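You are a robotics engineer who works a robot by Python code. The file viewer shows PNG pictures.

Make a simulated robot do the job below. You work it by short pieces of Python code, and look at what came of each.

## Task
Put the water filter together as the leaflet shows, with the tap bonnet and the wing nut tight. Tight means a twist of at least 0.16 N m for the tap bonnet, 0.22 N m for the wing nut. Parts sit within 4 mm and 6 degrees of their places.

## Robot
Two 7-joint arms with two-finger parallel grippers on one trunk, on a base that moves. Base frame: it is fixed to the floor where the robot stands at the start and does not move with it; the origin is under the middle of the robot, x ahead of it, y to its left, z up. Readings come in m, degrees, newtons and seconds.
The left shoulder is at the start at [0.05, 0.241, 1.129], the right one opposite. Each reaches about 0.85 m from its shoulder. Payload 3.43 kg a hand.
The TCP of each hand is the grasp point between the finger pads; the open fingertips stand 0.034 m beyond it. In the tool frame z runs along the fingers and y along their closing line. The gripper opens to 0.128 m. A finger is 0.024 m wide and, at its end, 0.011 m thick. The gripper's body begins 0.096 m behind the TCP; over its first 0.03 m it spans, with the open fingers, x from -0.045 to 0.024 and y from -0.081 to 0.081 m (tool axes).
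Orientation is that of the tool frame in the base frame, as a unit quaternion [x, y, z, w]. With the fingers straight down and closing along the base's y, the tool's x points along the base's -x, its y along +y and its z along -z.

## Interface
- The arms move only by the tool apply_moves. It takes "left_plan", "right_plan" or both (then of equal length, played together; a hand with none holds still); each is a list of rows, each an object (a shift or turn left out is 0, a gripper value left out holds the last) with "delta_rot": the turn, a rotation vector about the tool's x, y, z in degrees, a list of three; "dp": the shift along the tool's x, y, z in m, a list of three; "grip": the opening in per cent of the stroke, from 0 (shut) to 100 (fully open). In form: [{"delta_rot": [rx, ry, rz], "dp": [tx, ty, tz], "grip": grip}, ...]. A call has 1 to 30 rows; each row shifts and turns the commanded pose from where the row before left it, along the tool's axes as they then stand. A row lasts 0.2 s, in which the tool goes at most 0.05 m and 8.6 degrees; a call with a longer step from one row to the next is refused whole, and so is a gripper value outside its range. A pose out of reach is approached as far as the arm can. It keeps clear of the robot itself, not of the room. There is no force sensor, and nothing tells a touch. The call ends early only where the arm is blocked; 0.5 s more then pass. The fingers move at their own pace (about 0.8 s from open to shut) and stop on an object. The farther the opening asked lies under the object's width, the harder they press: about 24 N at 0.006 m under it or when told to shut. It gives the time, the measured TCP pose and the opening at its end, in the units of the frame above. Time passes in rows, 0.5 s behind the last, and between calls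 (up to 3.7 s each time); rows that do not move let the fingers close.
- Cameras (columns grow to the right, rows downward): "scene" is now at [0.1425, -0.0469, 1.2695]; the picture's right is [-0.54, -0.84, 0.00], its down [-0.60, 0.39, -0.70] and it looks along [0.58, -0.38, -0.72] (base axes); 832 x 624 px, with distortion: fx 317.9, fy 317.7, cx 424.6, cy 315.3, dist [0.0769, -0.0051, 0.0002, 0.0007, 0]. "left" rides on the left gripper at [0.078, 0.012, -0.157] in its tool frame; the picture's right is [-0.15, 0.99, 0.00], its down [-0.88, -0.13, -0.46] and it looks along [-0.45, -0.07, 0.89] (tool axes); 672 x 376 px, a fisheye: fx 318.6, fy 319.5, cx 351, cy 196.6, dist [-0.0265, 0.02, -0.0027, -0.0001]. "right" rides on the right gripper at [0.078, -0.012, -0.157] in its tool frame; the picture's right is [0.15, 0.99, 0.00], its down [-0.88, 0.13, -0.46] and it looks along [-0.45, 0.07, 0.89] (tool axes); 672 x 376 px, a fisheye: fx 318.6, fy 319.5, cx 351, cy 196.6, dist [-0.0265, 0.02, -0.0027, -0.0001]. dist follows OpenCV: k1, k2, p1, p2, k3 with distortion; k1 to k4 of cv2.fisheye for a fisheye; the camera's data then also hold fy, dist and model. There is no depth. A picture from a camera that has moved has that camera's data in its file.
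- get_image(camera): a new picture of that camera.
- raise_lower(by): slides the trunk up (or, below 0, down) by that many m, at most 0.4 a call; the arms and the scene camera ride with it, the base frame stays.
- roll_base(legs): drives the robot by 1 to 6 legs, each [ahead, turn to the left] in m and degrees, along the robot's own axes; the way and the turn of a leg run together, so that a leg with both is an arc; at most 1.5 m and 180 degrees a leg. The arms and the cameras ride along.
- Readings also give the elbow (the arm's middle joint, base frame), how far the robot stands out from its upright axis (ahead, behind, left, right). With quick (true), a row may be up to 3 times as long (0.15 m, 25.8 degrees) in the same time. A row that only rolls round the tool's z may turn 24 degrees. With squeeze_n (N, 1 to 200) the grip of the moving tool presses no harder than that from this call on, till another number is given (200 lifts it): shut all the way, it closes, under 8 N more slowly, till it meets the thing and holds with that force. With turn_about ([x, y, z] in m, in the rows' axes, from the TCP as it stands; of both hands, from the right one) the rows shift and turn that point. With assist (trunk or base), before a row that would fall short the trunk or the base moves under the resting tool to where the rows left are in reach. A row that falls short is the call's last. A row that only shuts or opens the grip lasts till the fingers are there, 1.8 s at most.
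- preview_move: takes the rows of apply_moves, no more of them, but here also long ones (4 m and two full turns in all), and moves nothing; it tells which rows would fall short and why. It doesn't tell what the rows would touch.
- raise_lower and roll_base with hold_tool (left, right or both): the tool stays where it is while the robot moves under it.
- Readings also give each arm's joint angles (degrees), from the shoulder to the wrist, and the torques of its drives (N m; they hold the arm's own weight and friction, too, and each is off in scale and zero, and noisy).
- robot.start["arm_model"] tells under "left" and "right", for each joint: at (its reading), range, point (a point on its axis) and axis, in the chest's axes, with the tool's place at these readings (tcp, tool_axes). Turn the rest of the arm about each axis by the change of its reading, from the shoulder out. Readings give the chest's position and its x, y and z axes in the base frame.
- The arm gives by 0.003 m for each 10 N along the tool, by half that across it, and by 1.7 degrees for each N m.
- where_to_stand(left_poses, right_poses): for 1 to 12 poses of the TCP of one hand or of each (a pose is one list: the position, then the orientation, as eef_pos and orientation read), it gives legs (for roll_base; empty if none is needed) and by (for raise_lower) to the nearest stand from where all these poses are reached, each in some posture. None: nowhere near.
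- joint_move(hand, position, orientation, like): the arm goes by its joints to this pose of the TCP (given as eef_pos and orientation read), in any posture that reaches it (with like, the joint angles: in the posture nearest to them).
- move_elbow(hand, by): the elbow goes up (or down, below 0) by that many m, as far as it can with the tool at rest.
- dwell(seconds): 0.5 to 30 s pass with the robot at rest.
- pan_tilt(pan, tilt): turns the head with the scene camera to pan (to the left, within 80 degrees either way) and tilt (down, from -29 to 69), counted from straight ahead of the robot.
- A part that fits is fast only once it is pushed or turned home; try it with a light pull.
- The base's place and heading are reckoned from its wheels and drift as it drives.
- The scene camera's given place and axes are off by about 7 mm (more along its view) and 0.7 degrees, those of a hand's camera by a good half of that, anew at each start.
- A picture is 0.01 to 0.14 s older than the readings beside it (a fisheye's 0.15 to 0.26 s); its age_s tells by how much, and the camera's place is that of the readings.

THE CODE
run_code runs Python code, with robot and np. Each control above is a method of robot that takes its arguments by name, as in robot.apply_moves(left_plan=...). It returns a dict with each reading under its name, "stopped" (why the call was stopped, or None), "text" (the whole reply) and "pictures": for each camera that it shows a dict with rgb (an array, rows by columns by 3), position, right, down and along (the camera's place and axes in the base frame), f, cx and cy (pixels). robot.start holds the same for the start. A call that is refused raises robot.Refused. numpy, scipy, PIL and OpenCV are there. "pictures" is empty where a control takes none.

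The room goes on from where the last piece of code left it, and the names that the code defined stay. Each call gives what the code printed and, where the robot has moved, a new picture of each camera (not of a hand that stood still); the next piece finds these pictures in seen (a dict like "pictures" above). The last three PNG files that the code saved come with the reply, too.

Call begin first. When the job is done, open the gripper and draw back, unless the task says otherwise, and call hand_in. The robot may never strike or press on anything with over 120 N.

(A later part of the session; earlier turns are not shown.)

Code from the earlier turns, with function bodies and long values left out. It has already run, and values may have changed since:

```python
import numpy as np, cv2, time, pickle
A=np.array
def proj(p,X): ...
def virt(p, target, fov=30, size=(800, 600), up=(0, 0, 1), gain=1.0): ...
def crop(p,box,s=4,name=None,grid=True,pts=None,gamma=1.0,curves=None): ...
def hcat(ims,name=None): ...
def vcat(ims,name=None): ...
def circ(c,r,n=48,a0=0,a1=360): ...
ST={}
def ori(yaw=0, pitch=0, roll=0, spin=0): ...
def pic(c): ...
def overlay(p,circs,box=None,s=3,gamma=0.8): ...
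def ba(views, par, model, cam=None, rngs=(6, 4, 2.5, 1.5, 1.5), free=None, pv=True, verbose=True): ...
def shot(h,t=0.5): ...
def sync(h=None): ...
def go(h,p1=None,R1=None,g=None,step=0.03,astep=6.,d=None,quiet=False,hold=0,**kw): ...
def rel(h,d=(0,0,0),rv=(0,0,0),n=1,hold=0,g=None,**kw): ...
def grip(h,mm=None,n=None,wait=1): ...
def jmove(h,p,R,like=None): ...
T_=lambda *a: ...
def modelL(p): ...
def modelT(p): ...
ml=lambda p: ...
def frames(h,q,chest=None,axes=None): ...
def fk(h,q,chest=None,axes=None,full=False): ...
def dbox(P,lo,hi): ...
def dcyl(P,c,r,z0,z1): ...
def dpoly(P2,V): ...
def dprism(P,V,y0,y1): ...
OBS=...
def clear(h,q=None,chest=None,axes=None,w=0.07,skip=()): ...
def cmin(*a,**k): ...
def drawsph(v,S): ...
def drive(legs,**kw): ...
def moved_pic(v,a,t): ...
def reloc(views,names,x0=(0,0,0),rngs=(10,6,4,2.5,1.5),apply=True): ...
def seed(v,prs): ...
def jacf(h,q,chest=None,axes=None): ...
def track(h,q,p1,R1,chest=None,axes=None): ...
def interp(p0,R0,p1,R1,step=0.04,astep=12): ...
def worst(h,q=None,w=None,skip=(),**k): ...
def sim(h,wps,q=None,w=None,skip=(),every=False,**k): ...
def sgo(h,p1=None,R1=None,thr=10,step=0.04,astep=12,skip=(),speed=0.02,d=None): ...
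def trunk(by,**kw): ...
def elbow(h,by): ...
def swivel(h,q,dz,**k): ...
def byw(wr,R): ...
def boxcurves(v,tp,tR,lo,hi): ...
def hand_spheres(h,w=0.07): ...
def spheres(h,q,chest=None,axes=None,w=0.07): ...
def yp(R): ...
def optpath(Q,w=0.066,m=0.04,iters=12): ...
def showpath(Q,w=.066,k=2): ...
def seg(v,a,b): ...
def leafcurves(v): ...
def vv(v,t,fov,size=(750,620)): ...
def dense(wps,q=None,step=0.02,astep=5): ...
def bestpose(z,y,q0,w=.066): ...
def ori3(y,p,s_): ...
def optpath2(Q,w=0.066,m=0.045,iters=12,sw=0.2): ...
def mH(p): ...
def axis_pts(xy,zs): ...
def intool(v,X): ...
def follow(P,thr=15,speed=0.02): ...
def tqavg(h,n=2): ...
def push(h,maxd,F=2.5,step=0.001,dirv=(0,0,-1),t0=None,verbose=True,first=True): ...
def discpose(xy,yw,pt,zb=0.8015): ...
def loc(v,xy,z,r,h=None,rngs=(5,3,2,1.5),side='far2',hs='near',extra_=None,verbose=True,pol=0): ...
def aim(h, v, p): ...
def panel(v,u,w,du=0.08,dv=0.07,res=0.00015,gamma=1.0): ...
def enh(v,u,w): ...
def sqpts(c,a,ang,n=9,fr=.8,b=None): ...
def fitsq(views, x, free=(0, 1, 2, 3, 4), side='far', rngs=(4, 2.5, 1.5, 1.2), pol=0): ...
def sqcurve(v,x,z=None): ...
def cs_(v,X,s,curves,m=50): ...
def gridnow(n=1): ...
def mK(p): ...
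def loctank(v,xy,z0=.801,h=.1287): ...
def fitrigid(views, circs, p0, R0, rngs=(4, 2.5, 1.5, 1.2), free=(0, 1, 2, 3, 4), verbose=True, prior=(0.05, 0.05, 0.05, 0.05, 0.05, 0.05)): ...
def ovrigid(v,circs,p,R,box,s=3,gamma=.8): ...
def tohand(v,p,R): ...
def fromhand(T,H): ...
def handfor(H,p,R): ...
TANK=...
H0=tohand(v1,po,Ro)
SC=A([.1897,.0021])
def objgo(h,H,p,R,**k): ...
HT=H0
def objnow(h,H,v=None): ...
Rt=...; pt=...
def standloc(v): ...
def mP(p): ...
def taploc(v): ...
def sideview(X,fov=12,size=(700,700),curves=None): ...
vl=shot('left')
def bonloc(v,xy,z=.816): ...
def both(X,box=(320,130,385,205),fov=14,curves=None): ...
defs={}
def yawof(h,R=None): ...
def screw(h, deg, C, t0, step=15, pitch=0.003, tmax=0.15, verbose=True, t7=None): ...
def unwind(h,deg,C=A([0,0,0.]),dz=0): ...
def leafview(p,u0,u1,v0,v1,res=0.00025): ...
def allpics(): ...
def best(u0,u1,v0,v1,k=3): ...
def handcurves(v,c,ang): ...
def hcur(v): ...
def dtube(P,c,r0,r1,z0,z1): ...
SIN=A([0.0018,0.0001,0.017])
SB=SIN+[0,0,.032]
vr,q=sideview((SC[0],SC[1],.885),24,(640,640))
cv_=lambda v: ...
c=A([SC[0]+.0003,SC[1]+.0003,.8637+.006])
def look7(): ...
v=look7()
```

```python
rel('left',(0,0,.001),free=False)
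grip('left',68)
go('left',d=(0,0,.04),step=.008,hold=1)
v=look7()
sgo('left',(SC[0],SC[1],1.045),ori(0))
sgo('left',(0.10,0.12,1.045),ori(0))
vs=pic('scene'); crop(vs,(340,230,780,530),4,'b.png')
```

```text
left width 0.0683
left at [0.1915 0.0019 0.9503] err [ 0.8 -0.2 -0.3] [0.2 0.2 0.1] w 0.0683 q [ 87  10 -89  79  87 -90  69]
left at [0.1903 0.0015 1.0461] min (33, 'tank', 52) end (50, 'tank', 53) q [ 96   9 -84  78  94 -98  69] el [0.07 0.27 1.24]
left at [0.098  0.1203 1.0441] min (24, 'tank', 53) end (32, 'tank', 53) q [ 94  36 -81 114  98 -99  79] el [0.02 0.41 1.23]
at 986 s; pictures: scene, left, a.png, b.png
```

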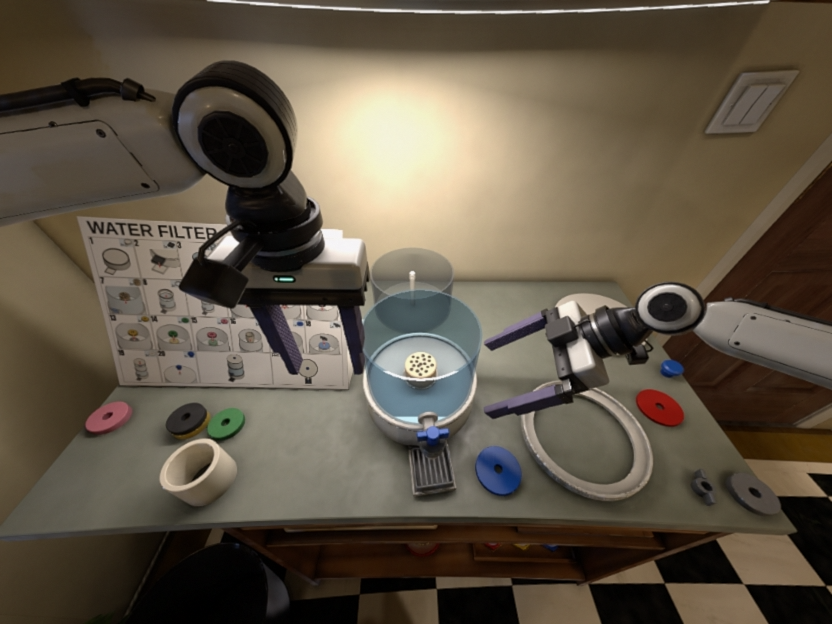

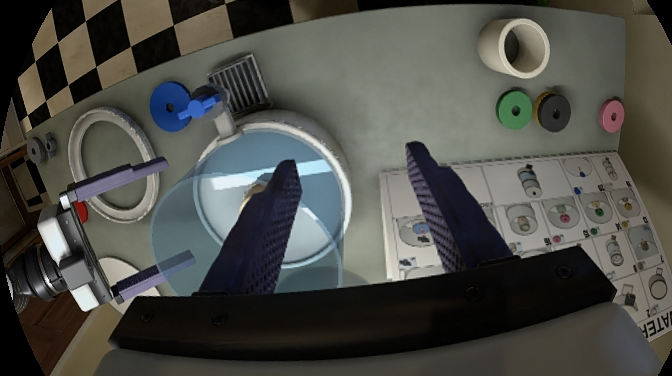

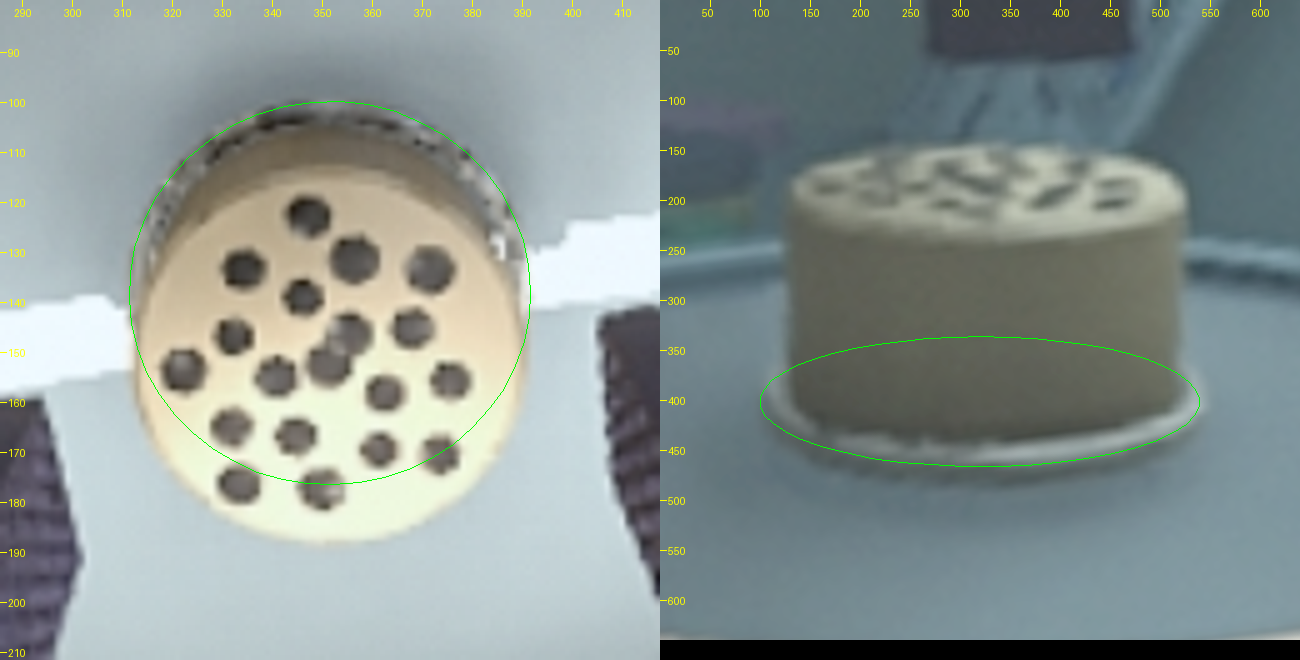

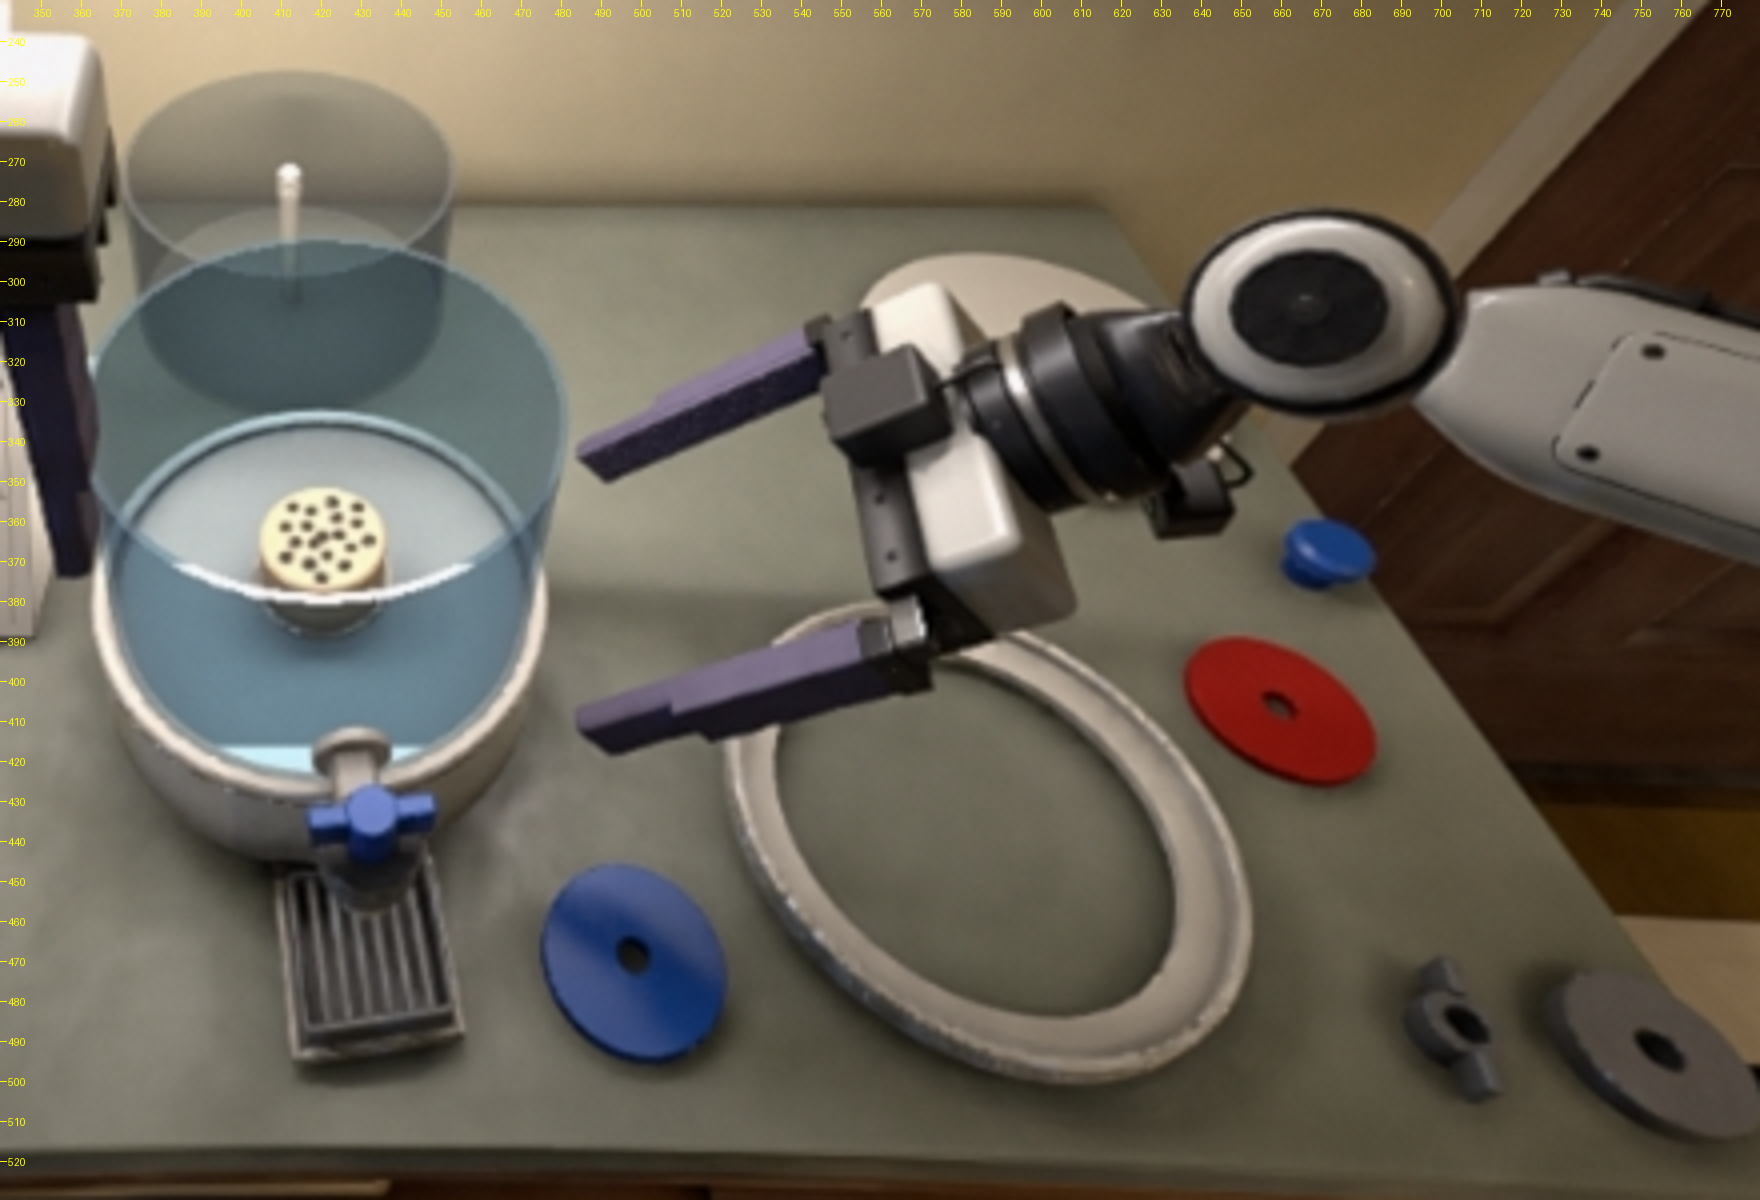

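```python
for f in ['fitrigid','ba','gmask']: print(defs[f][1])
print(TANK,H0,HT)
OBS['stones']=lambda P:dcyl(P,SC,.028,.86,.895)
RNG=A([0.109,-0.2806])
sim('right',[((0.15,-0.2,0.93),ori(60,30)),((0.09,-0.30,0.93),ori(10,0))])
```

```text
            if pv: out.append((d/A([.00055]*3+[.0006]*3)).ravel())
            if cam: out.append(c/A([.005]*3+[.008]*3))
            out.append((x-x0)[:len(keys)]/20)
            return np.concatenate(out)
        s=least_squares(res,x0,method='lm',diff_step=None,max_nfev=15*len(x0)); par,c6,dv=unp(s.x)
    sp=res(s.x,True); cov=np.linalg.pinv(s.jac.T@s.jac); sd=np.sqrt(np.diag(cov))
    if verbose:
        print(' '.join('%s=%.1f(%.1f)'%(k,par[k]*1000,sd[i]) for i,k in enumerate(keys)))
        print('resid',{j:(len(r),round(float(np.median(np.abs(r))),2)) for j,r in sorted(sp.items())})
        if cam: print('cal mm',(c6[:3]*1000).round(2),'deg',np.degrees(c6[3:]).round(2),'sd',sd[len(keys):len(keys)+6].round(2))
        if pv and len(views)>3: print('view noise',(dv[:,:3].std(0)*1000).round(2),np.degrees(dv[:,3:].std(0)).round(2))
    return par,c6,[mk(i,c6,dv) for i in range(len(views))]
[((0, 0, 0.1287), 0.0949, 'far2'), ((0, 0, 0), 0.0949, 'near2'), ((-0.1423, 0, 0.0484), 0.0086, 'all'), ((-0.1423, 0, 0.0484), 0.0128, 'far2'), ((0, 0, 0.007), 0.0315, 'far2'), ((0, 0, 0.1287), 0.0949, 'near2')] (array([-0.0014, -0.0934,  0.0974]), array([[-0.0052, -0.9999,  0.0071],
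       [-1.    ,  0.0052,  0.002 ],
       [-0.002 , -0.0071, -1.    ]])) (array([-0.0014, -0.0934,  0.0974]), array([[-0.0052, -0.9999,  0.0071],
       [-1.    ,  0.0052,  0.002 ],
       [-0.002 , -0.0071, -1.    ]]))
sim [ 0.15 -0.2   0.93] min (43, 'tank', 58) end (75, 'tank', 58) err 0 [ 75.  68. -87. 118.  85. -53. -11.] el [-0.11 -0.52  1.17]
sim [ 0.09 -0.3   0.93] min (82, 'tank', 58) end (146, 'tank', 55) err 0 [ 82.  69. -89. 120.  84. -86.  41.] el [-0.11 -0.52  1.19]
at 986 s; pictures: none, as the robot has not moved
```

```python
sim('right',[((0.15,-0.25,0.92),ori(82,45)),((0.11,-0.42,0.885),ori(85,52))])
sgo('right',(0.15,-0.25,0.92),ori(82,45),speed=.03); sgo('right',(0.11,-0.42,0.885),ori(85,52),speed=.03)
v=shot('right'); r1=v
q=virt(v,(RNG[0],RNG[1],.81),50,(1700,800)); crop(q,(0,0,1700,800),1,'a.png',gamma=.8)
```

```text
sim [ 0.15 -0.25  0.92] min (52, 'tank', 53) end (138, 'tank', 53) err 0 [ 61.  72. -77.  99. 123. -56. -74.] el [-0.14 -0.53  1.16]
sim [ 0.11  -0.42   0.885] min (154, 'tank', 53) end (295, 'tank', 53) err 0 [  51.   77.  -76.   68.  144.  -79. -113.] el [-0.17 -0.54  1.16]
right at [ 0.1496 -0.2531  0.9186] min (69, 'tank', 53) end (140, 'tank', 53) q [ 59  72 -74  99 123 -57 -74] el [-0.14 -0.53  1.15]
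right at [ 0.1086 -0.4197  0.8855] min (167, 'tank', 53) end (294, 'tank', 53) q [  47   77  -70   69  143  -79 -112] el [-0.17 -0.54  1.15]
at 993 s; pictures: scene, right, a.png
```

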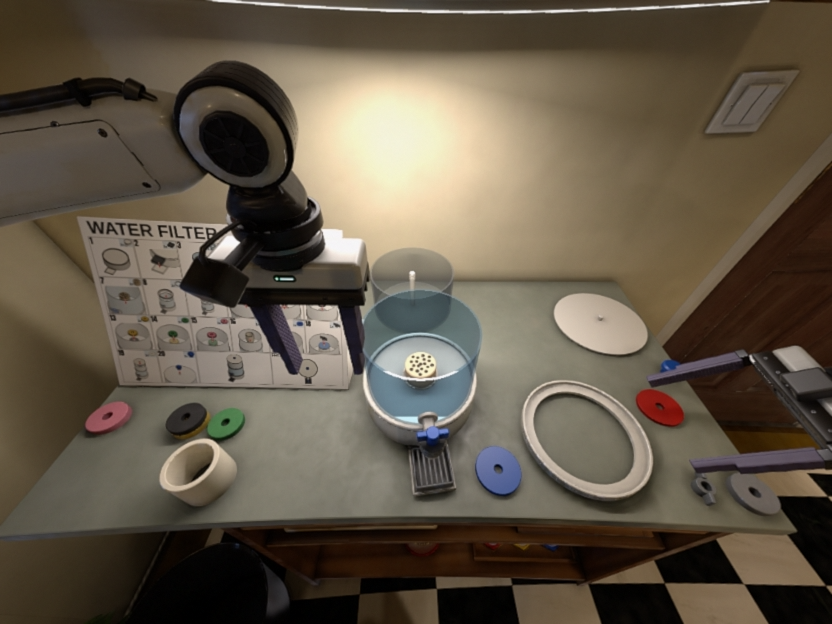

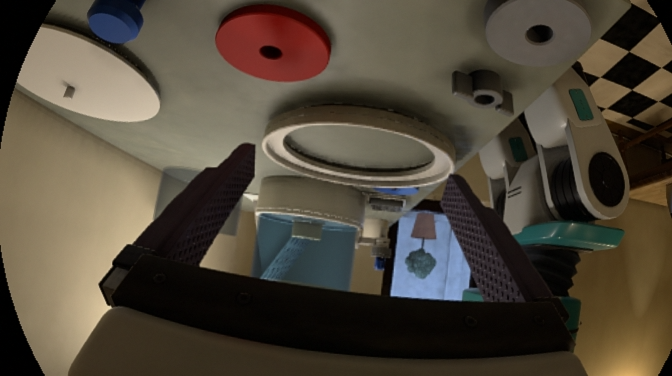

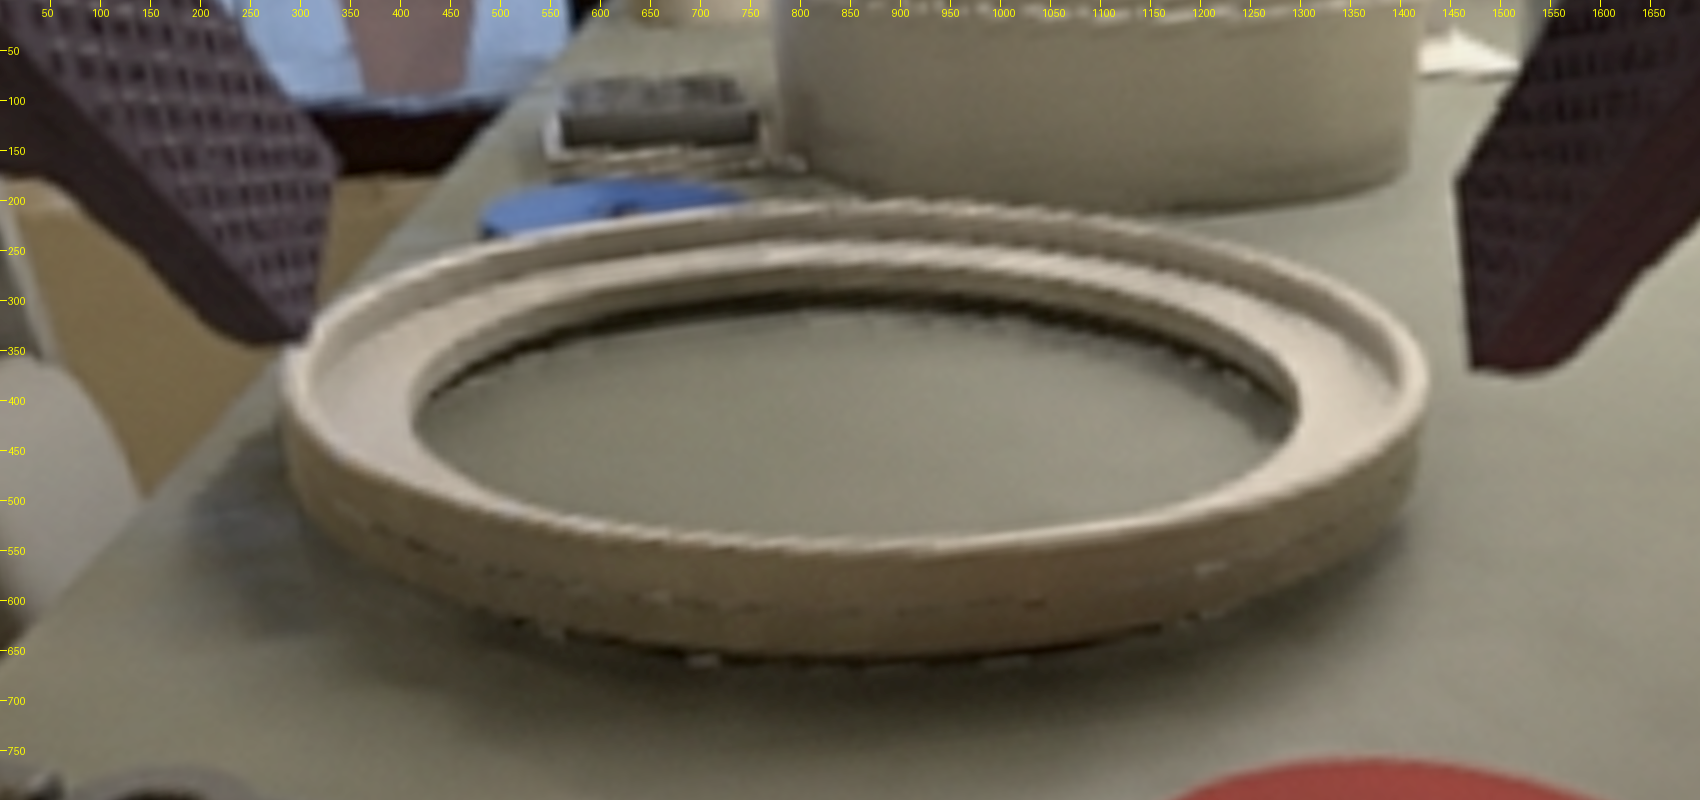

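```python
sim('right',[((0.11,-0.38,0.92),ori(40,20)),((0.109,-0.37,0.91),ori(0,0))])
sgo('right',(0.11,-0.38,0.92),ori(40,20),speed=.03); sgo('right',(0.109,-0.37,0.91),ori(0,0))
grip('right',42)
v=shot('right'); r2=v
def rmodel(p):
    c=lambda z:(p['x'],p['y'],z)
    return [(c(p['zt']),p['ro'],'far2'),(c(p['zb']),p['ro'],'near2',1),(c(p['zf']),p['ri'],'near2'),(c(p['zb']),p['ri'],'far2')]
par=dict(x=RNG[0],y=RNG[1],zt=.821,zb=.808,zf=.815,ro=.0995,ri=.079)
cs=[((RNG[0],RNG[1],z),r) for z,r in((.821,.0995),(.808,.0995),(.815,.079))]
overlay(v,cs,None,5).save('a.png'); overlay(r1,cs+[((RNG[0],RNG[1],.809),.079),((RNG[0],RNG[1],.801),.09)],None,7).save('b.png')
```

```text
sim [ 0.11 -0.38  0.92] min (232, 'tank', 58) end (232, 'tank', 58) err 0 [ 52.  90. -65. 117.  89. -59. -14.] el [-0.22 -0.55  1.2 ]
sim [ 0.109 -0.37   0.91 ] min (199, 'tank', 57) end (199, 'tank', 57) err 0 [ 58.  73. -64. 111.  80. -88.  36.] el [-0.14 -0.53  1.16]
right at [ 0.1109 -0.3777  0.921 ] min (230, 'tank', 58) end (230, 'tank', 58) q [ 51  89 -64 117  89 -60 -14] el [-0.22 -0.55  1.2 ]
right at [ 0.1079 -0.3692  0.908 ] min (199, 'tank', 57) end (199, 'tank', 57) q [ 56  72 -62 111  79 -89  36] el [-0.15 -0.53  1.16]
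right width 0.0425
at 1004 s; pictures: scene, right, a.png, b.png
```

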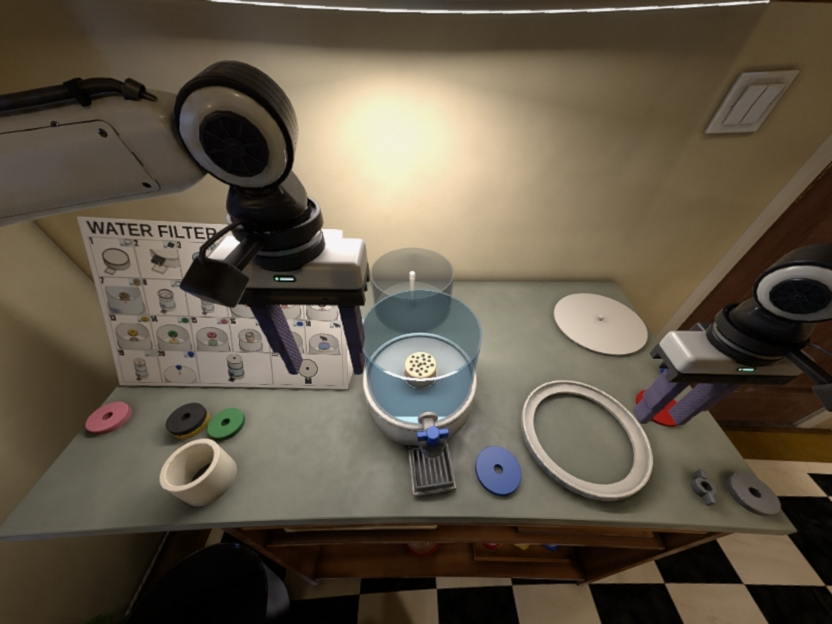

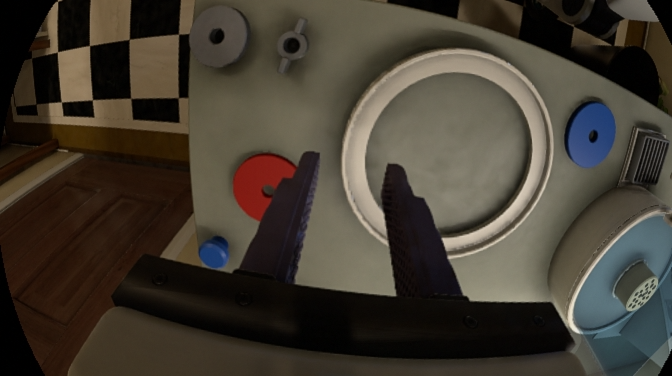

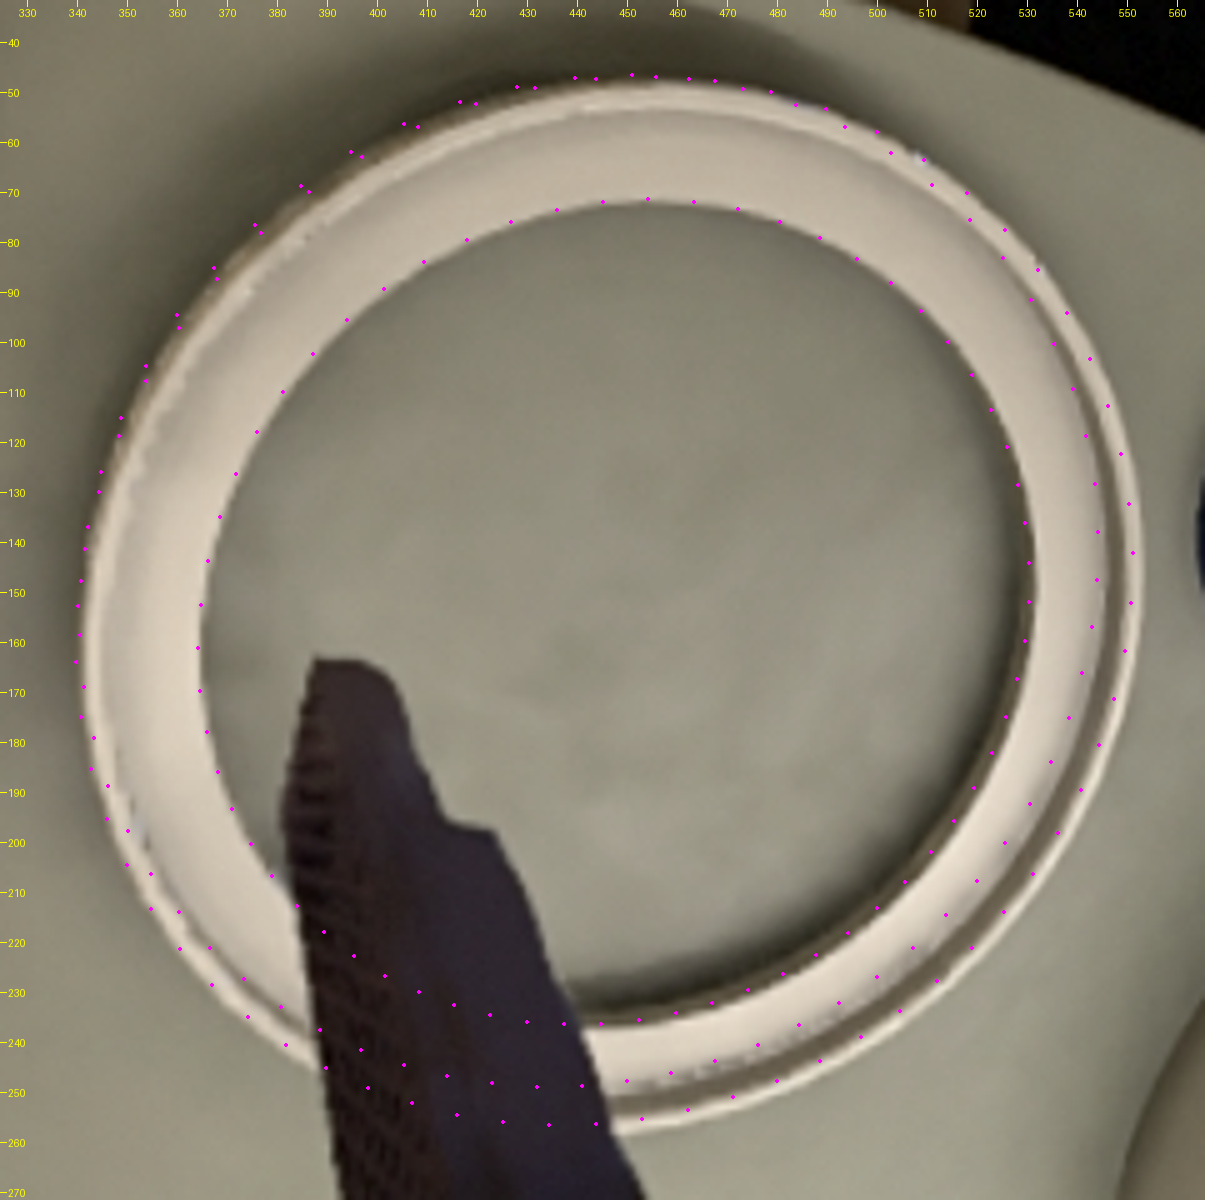

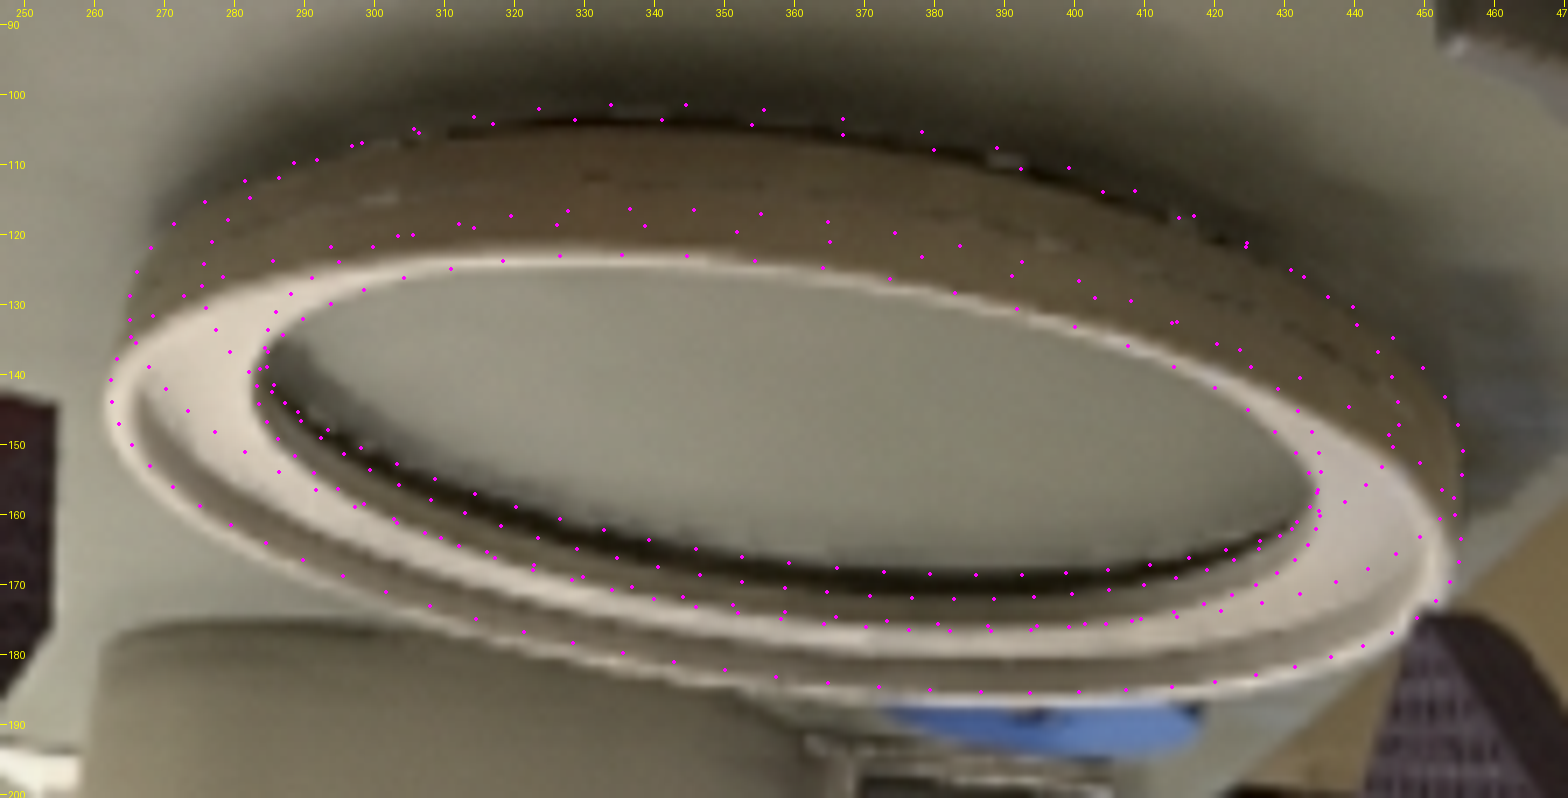

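```python
def rmodel(p):
    c=lambda z:(p['x'],p['y'],z)
    return [(c(p['zt']),p['ro'],'all',1),(c(p['zf']),p['ri'],'all',-1)]
par=dict(x=RNG[0]+.0007,y=RNG[1]+.001,zt=.8235,zf=.815,ro=.0992,ri=.079)
par,_,vv=ba([r1,r2],par,rmodel,rngs=(3,2,1.5,1.5))
cs=[((par['x'],par['y'],z),r) for z,r in((par['zt'],par['ro']),(par['zf'],par['ri']))]
overlay(vv[1],cs,None,4).save('a.png'); overlay(vv[0],cs+[((par['x'],par['y'],.809),par['ri']),((par['x'],par['y'],.809),par['ro']),((par['x'],par['y'],.801),.089)],None,7).save('b.png')
```

```text
x=109.8(0.4) y=-279.3(0.8) zt=823.7(0.7) zf=814.4(0.7) ro=99.4(0.3) ri=79.8(0.3)
resid {0: (159, 0.15), 1: (151, 0.09)}
at 1004 s; pictures: a.png, b.png
```

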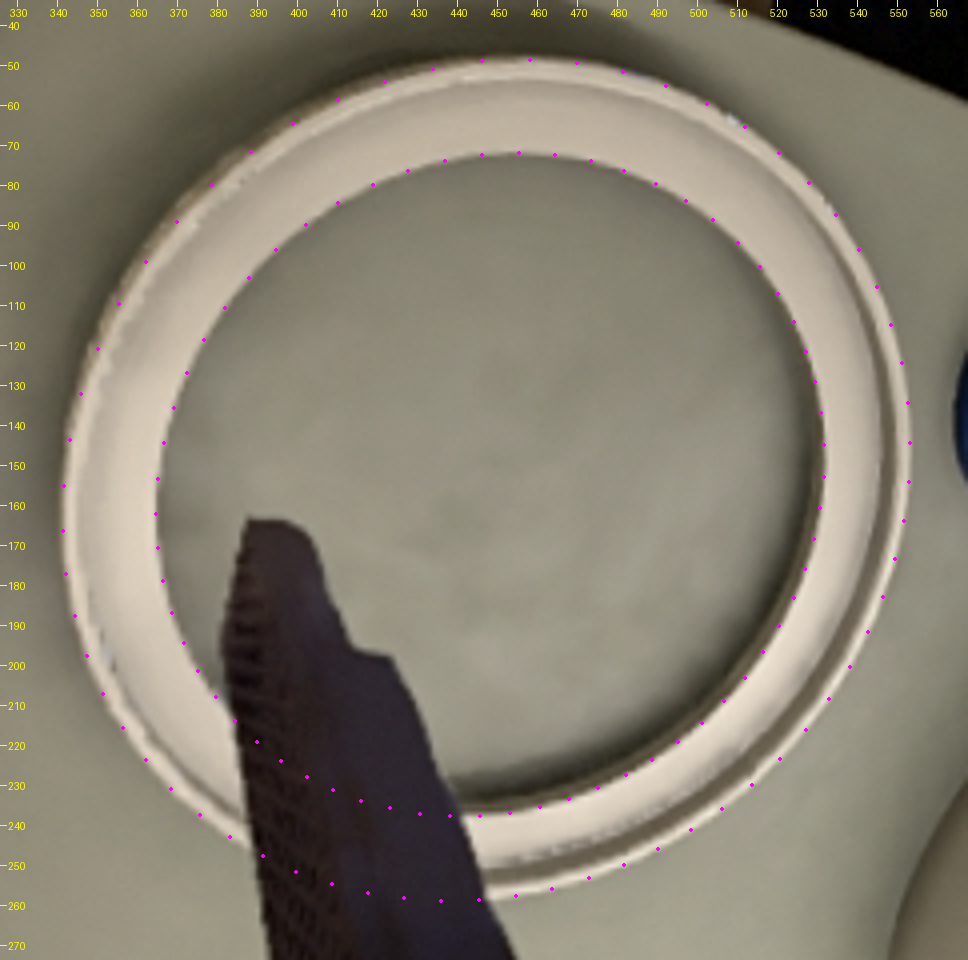

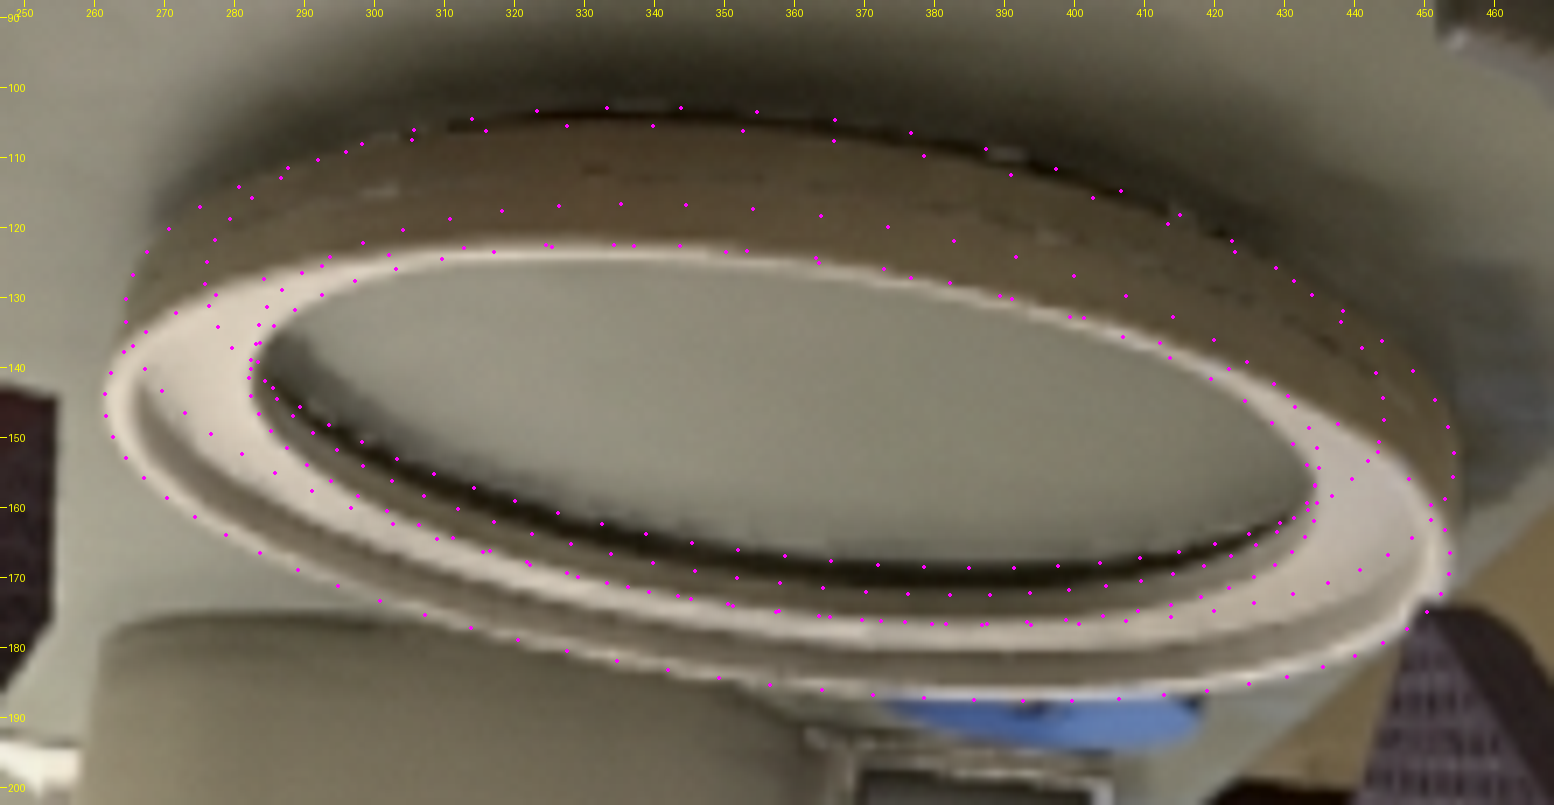

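```python
RC=[((0,0,.0154),.0994,'all',1),((0,0,.0061),.0798,'all',-1)]
p,Rr=fitrigid([r2],RC,(par['x'],par['y'],.8083),np.eye(3),free=(0,1))
g=A([p[0],p[1]-.0892,0.845])
go('right',aim('right',r2,g),step=.012,hold=1)
v=shot('right'); p,Rr=fitrigid([v],RC,p,np.eye(3),free=(0,1)); g=A([p[0],p[1]-.0892,0.837])
go('right',aim('right',v,g),step=.003,hold=1)
grip('right',0,n=8); grip('right',0,n=200)
v=shot('right'); p,Rr=fitrigid([v],RC,p,np.eye(3),free=(0,1)); HR=tohand(v,p,Rr); print(HR[0]*1000,v['tcp'][0])
go('right',d=(0,0,.025),step=.005,hold=1)
v,p,Rr=objnow('right',HR); p,Rr=fitrigid([v],RC,p,Rr); 
def ocurves(v,p,R,cs): return [proj(v,p+circ(c[0],c[1],90)@R.T) for c in cs]
crop(v,(300,10,620,310),4,'a.png',curves=ocurves(v,p,Rr,RC))
```

```text
rigid p [ 109.8 -279.3  808.3] axis [0. 0.] dx [-0.  0.  0.  0.  0.  0.] sd [0.04 0.03] {0: (103, 0.14), 1: (96, 0.08)}
right at [ 0.1077 -0.3656  0.8447] err [-1.5  1.3  0.7] [-0.   0.1  0.1] w 0.0425 q [ 49  70 -65 108  73 -81  36]
rigid p [ 110.7 -279.9  808.3] axis [0. 0.] dx [ 0.9 -0.6  0.   0.   0.   0. ] sd [0.04 0.05] {0: (80, 0.71), 1: (94, 0.29)}
right at [ 0.1091 -0.3679  0.8365] err [-1.   0.3 -0.2] [ 0.  -0.   0.1] w 0.0425 q [ 49  69 -66 106  72 -80  35]
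right width 0.0204
right width 0.0203
rigid p [ 109.4 -279.3  808.3] axis [0. 0.] dx [-1.2  0.6  0.   0.   0.   0. ] sd [0.04 0.04] {0: (72, 0.17), 1: (72, 0.14)}
[-0.3501 89.8742 28.8104] [ 0.1094 -0.3692  0.837 ]
right at [ 0.1086 -0.3685  0.8643] err [-1.4 -0.3  2.6] [0.1 0.1 0.1] w 0.0202 q [ 52  71 -66 108  75 -82  35]
rigid p [ 112.6 -279.8  834.5] axis [-0.07 -0.24] dx [ 0.1  0.2 -0.3  0.1  0.   0. ] sd [0.04 0.08 0.17 0.11 0.1 ] {0: (74, 0.18), 1: (72, 0.24)}
at 1012 s; pictures: scene, right, a.png
```

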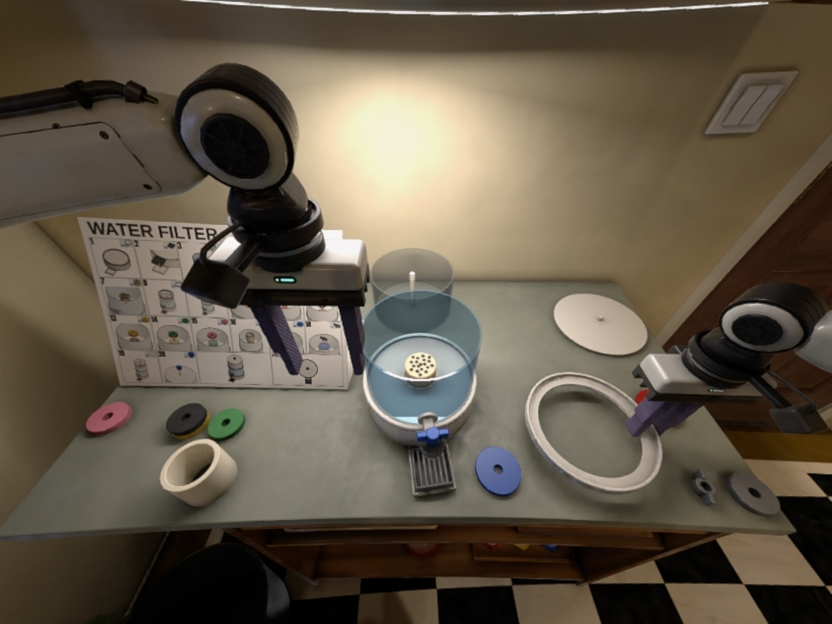

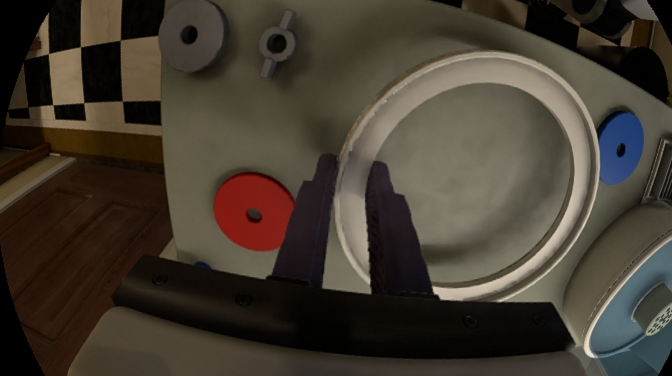

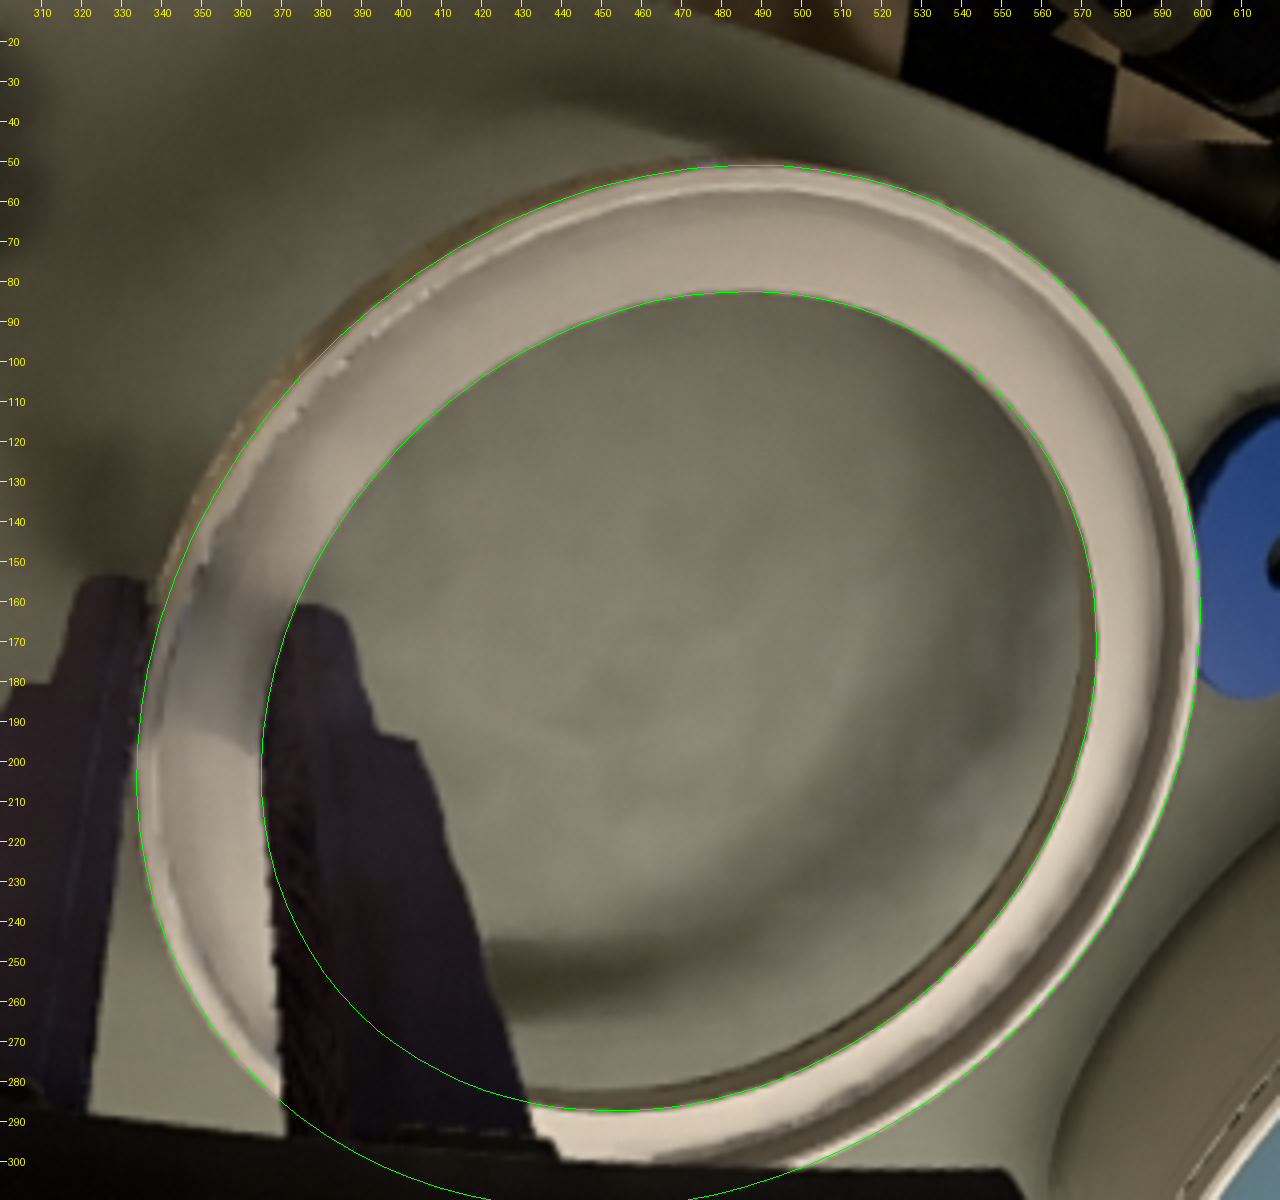

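```python
HR=tohand(v,p,Rr)
sim('left',[((0.06,0.16,1.0),ori(-20,20)),((0.07,0.14,0.955),ori(-45,50))])
grip('left',128)
sgo('left',(0.06,0.16,1.0),ori(-20,20)); sgo('left',(0.07,0.14,0.955),ori(-45,50))
pt,Rt=handfor(HR,(SC[0],SC[1],1.012),np.eye(3)); print(pt)
sim('right',[((0.12,-0.36,1.05),Rt),(pt,Rt)])
vl=shot('left'); q=virt(vl,(SC[0],SC[1],.985),42,(1600,600))
crop(q,(0,0,1600,600),1,'a.png',gamma=.8,curves=[proj(q,circ((SC[0],SC[1],.985),.095,90))])
```

```text
sim [0.06 0.16 1.  ] min (34, 'tank', 53) end (71, 'tank', 53) err 0 [ 87.  55. -84. 143.  73. -86.  68.] el [-0.05  0.49  1.2 ]
sim [0.07  0.14  0.955] min (55, 'tank', 53) end (55, 'tank', 53) err 69 [ 64.  78. -94. 144.  27. -38.  47.] el [-0.17  0.54  1.17]
left width 0.1275
left at [0.0599 0.1601 1.0013] min (26, 'tank', 53) end (62, 'tank', 53) q [ 87  55 -83 143  74 -86  67] el [-0.05  0.49  1.2 ]
Traceback (most recent call last):
  File "code157", line 4, in <module>
    sgo('left',(0.06,0.16,1.0),ori(-20,20)); sgo('left',(0.07,0.14,0.955),ori(-45,50))
                                             ~~~^^^^^^^^^^^^^^^^^^^^^^^^^^^^^^^^^^^^^^
RuntimeError: not safe: (48, 'tank', 53) err 0.029 at [0.0625 0.155  0.989 ] q [ 82.  61. -85. 144.  63. -77.  62.]
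at 1016 s; pictures: scene, left
```

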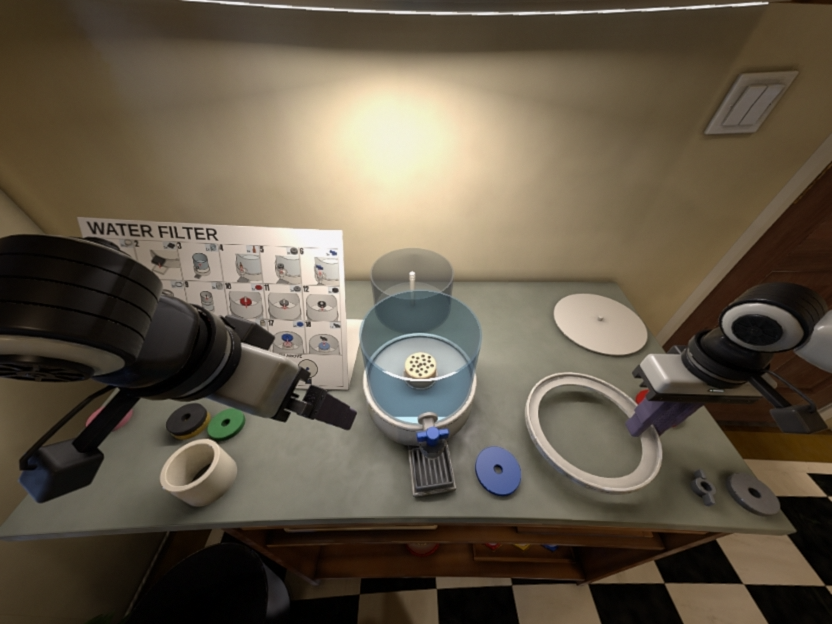

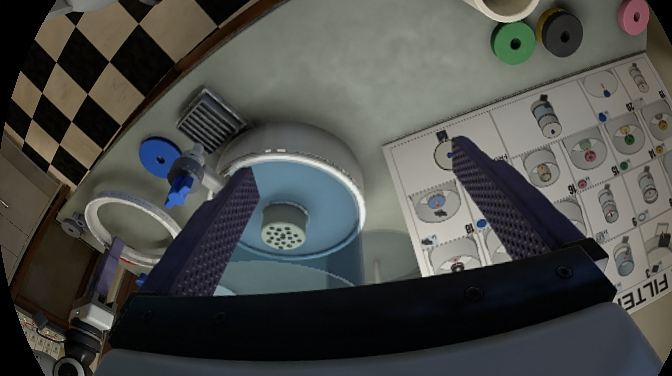

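```python
for c in [((0.15,0.17,0.96),ori(-78,50)),((0.14,0.16,0.96),ori(-72,50))]:
    sim('left',[((0.12,0.19,1.0),ori(-50,20)),c]); print(c[0]+c[1]@[0.078,.012,-.157])
```

```text
sim [0.12 0.19 1.  ] min (62, 'tank', 53) end (72, 'tank', 53) err 0 [ 85.  63. -82. 127.  86. -75.  14.] el [-0.08  0.51  1.2 ]
sim [0.15 0.17 0.96] min (37, 'leaf', 58) end (37, 'leaf', 58) err 0 [ 65.  70. -79. 110. 118. -45. -57.] el [-0.12  0.53  1.16]
[0.1263 0.3392 1.0012]
sim [0.12 0.19 1.  ] min (62, 'tank', 53) end (72, 'tank', 53) err 0 [ 85.  63. -82. 127.  86. -75.  14.] el [-0.08  0.51  1.2 ]
sim [0.14 0.16 0.96] min (46, 'leaf', 58) end (46, 'leaf', 58) err 0 [ 66.  72. -82. 117. 109. -38. -44.] el [-0.13  0.53  1.17]
[0.0988 0.3258 1.0012]
at 1016 s; pictures: none, as the robot has not moved
```

```python
sgo('left',(0.12,0.19,1.0),ori(-50,20)); sgo('left',(0.14,0.165,0.958),ori(-74,50))
vl=shot('left'); l0=vl; q0=virt(vl,(SC[0],SC[1],.985),42,(1600,420))
pt,Rt=handfor(HR,(SC[0],SC[1],1.018),np.eye(3)); print(pt)
sim('right',[((0.12,-0.36,1.05),Rt),(pt,Rt)])
sgo('right',(0.12,-0.36,1.05),Rt); sgo('right',pt,Rt)
v,p,Rr=objnow('right',HR); p,Rr=fitrigid([v],RC,p,Rr); HR=tohand(v,p,Rr)
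vl=pic('left'); q=virt(vl,(SC[0],SC[1],.985),42,(1600,420))
vcat([crop(q0,(0,0,1600,420),1,gamma=.8,curves=[proj(q0,circ((SC[0],SC[1],.985),.095,90))]),crop(q,(0,0,1600,420),1,gamma=.8,curves=ocurves(q,p,Rr,RC[:1]))],'a.png')
crop(v,(300,10,620,310),4,'b.png',curves=ocurves(v,p,Rr,RC)+[proj(v,circ((SC[0],SC[1],.985),.095,90))])
```

```text
left at [0.1213 0.189  0.9985] min (63, 'tank', 53) end (71, 'tank', 53) q [ 84  63 -81 126  86 -75  13] el [-0.08  0.51  1.2 ]
left at [0.1412 0.1652 0.9581] min (45, 'leaf', 58) end (45, 'leaf', 58) q [ 63  72 -78 116 112 -41 -49] el [-0.13  0.53  1.16]
[ 0.1896 -0.088   1.0472]
sim [ 0.12 -0.36  1.05] min (136, 'shelf', 9) end (136, 'shelf', 9) err 0 [  73.   68.  -56.  109.   90. -110.   39.] el [-0.11 -0.52  1.18]
sim [ 0.19  -0.088  1.047] min (26, 'tank', 58) end (27, 'tank', 53) err 0 [  82.   21.  -66.   89.   82. -111.   65.] el [ 0.05 -0.33  1.18]
right at [ 0.1213 -0.3616  1.0472] min (135, 'shelf', 9) end (135, 'shelf', 9) q [  71   67  -53  108   89 -111   38] el [-0.11 -0.52  1.18]
right at [ 0.1876 -0.089   1.0461] min (27, 'tank', 53) end (27, 'tank', 53) q [  93   24  -80   90   93 -101   66] el [ 0.05 -0.35  1.23]
rigid p [ 189.9   -0.4 1018.8] axis [-0.11  0.13] dx [ 0.1 -0.4  0.2 -0.3  0.2  0. ] sd [0.05 0.1  0.2  0.11 0.1 ] {0: (72, 0.16), 1: (67, 0.37)}
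at 1034 s; pictures: scene, right, left, a.png, b.png
```

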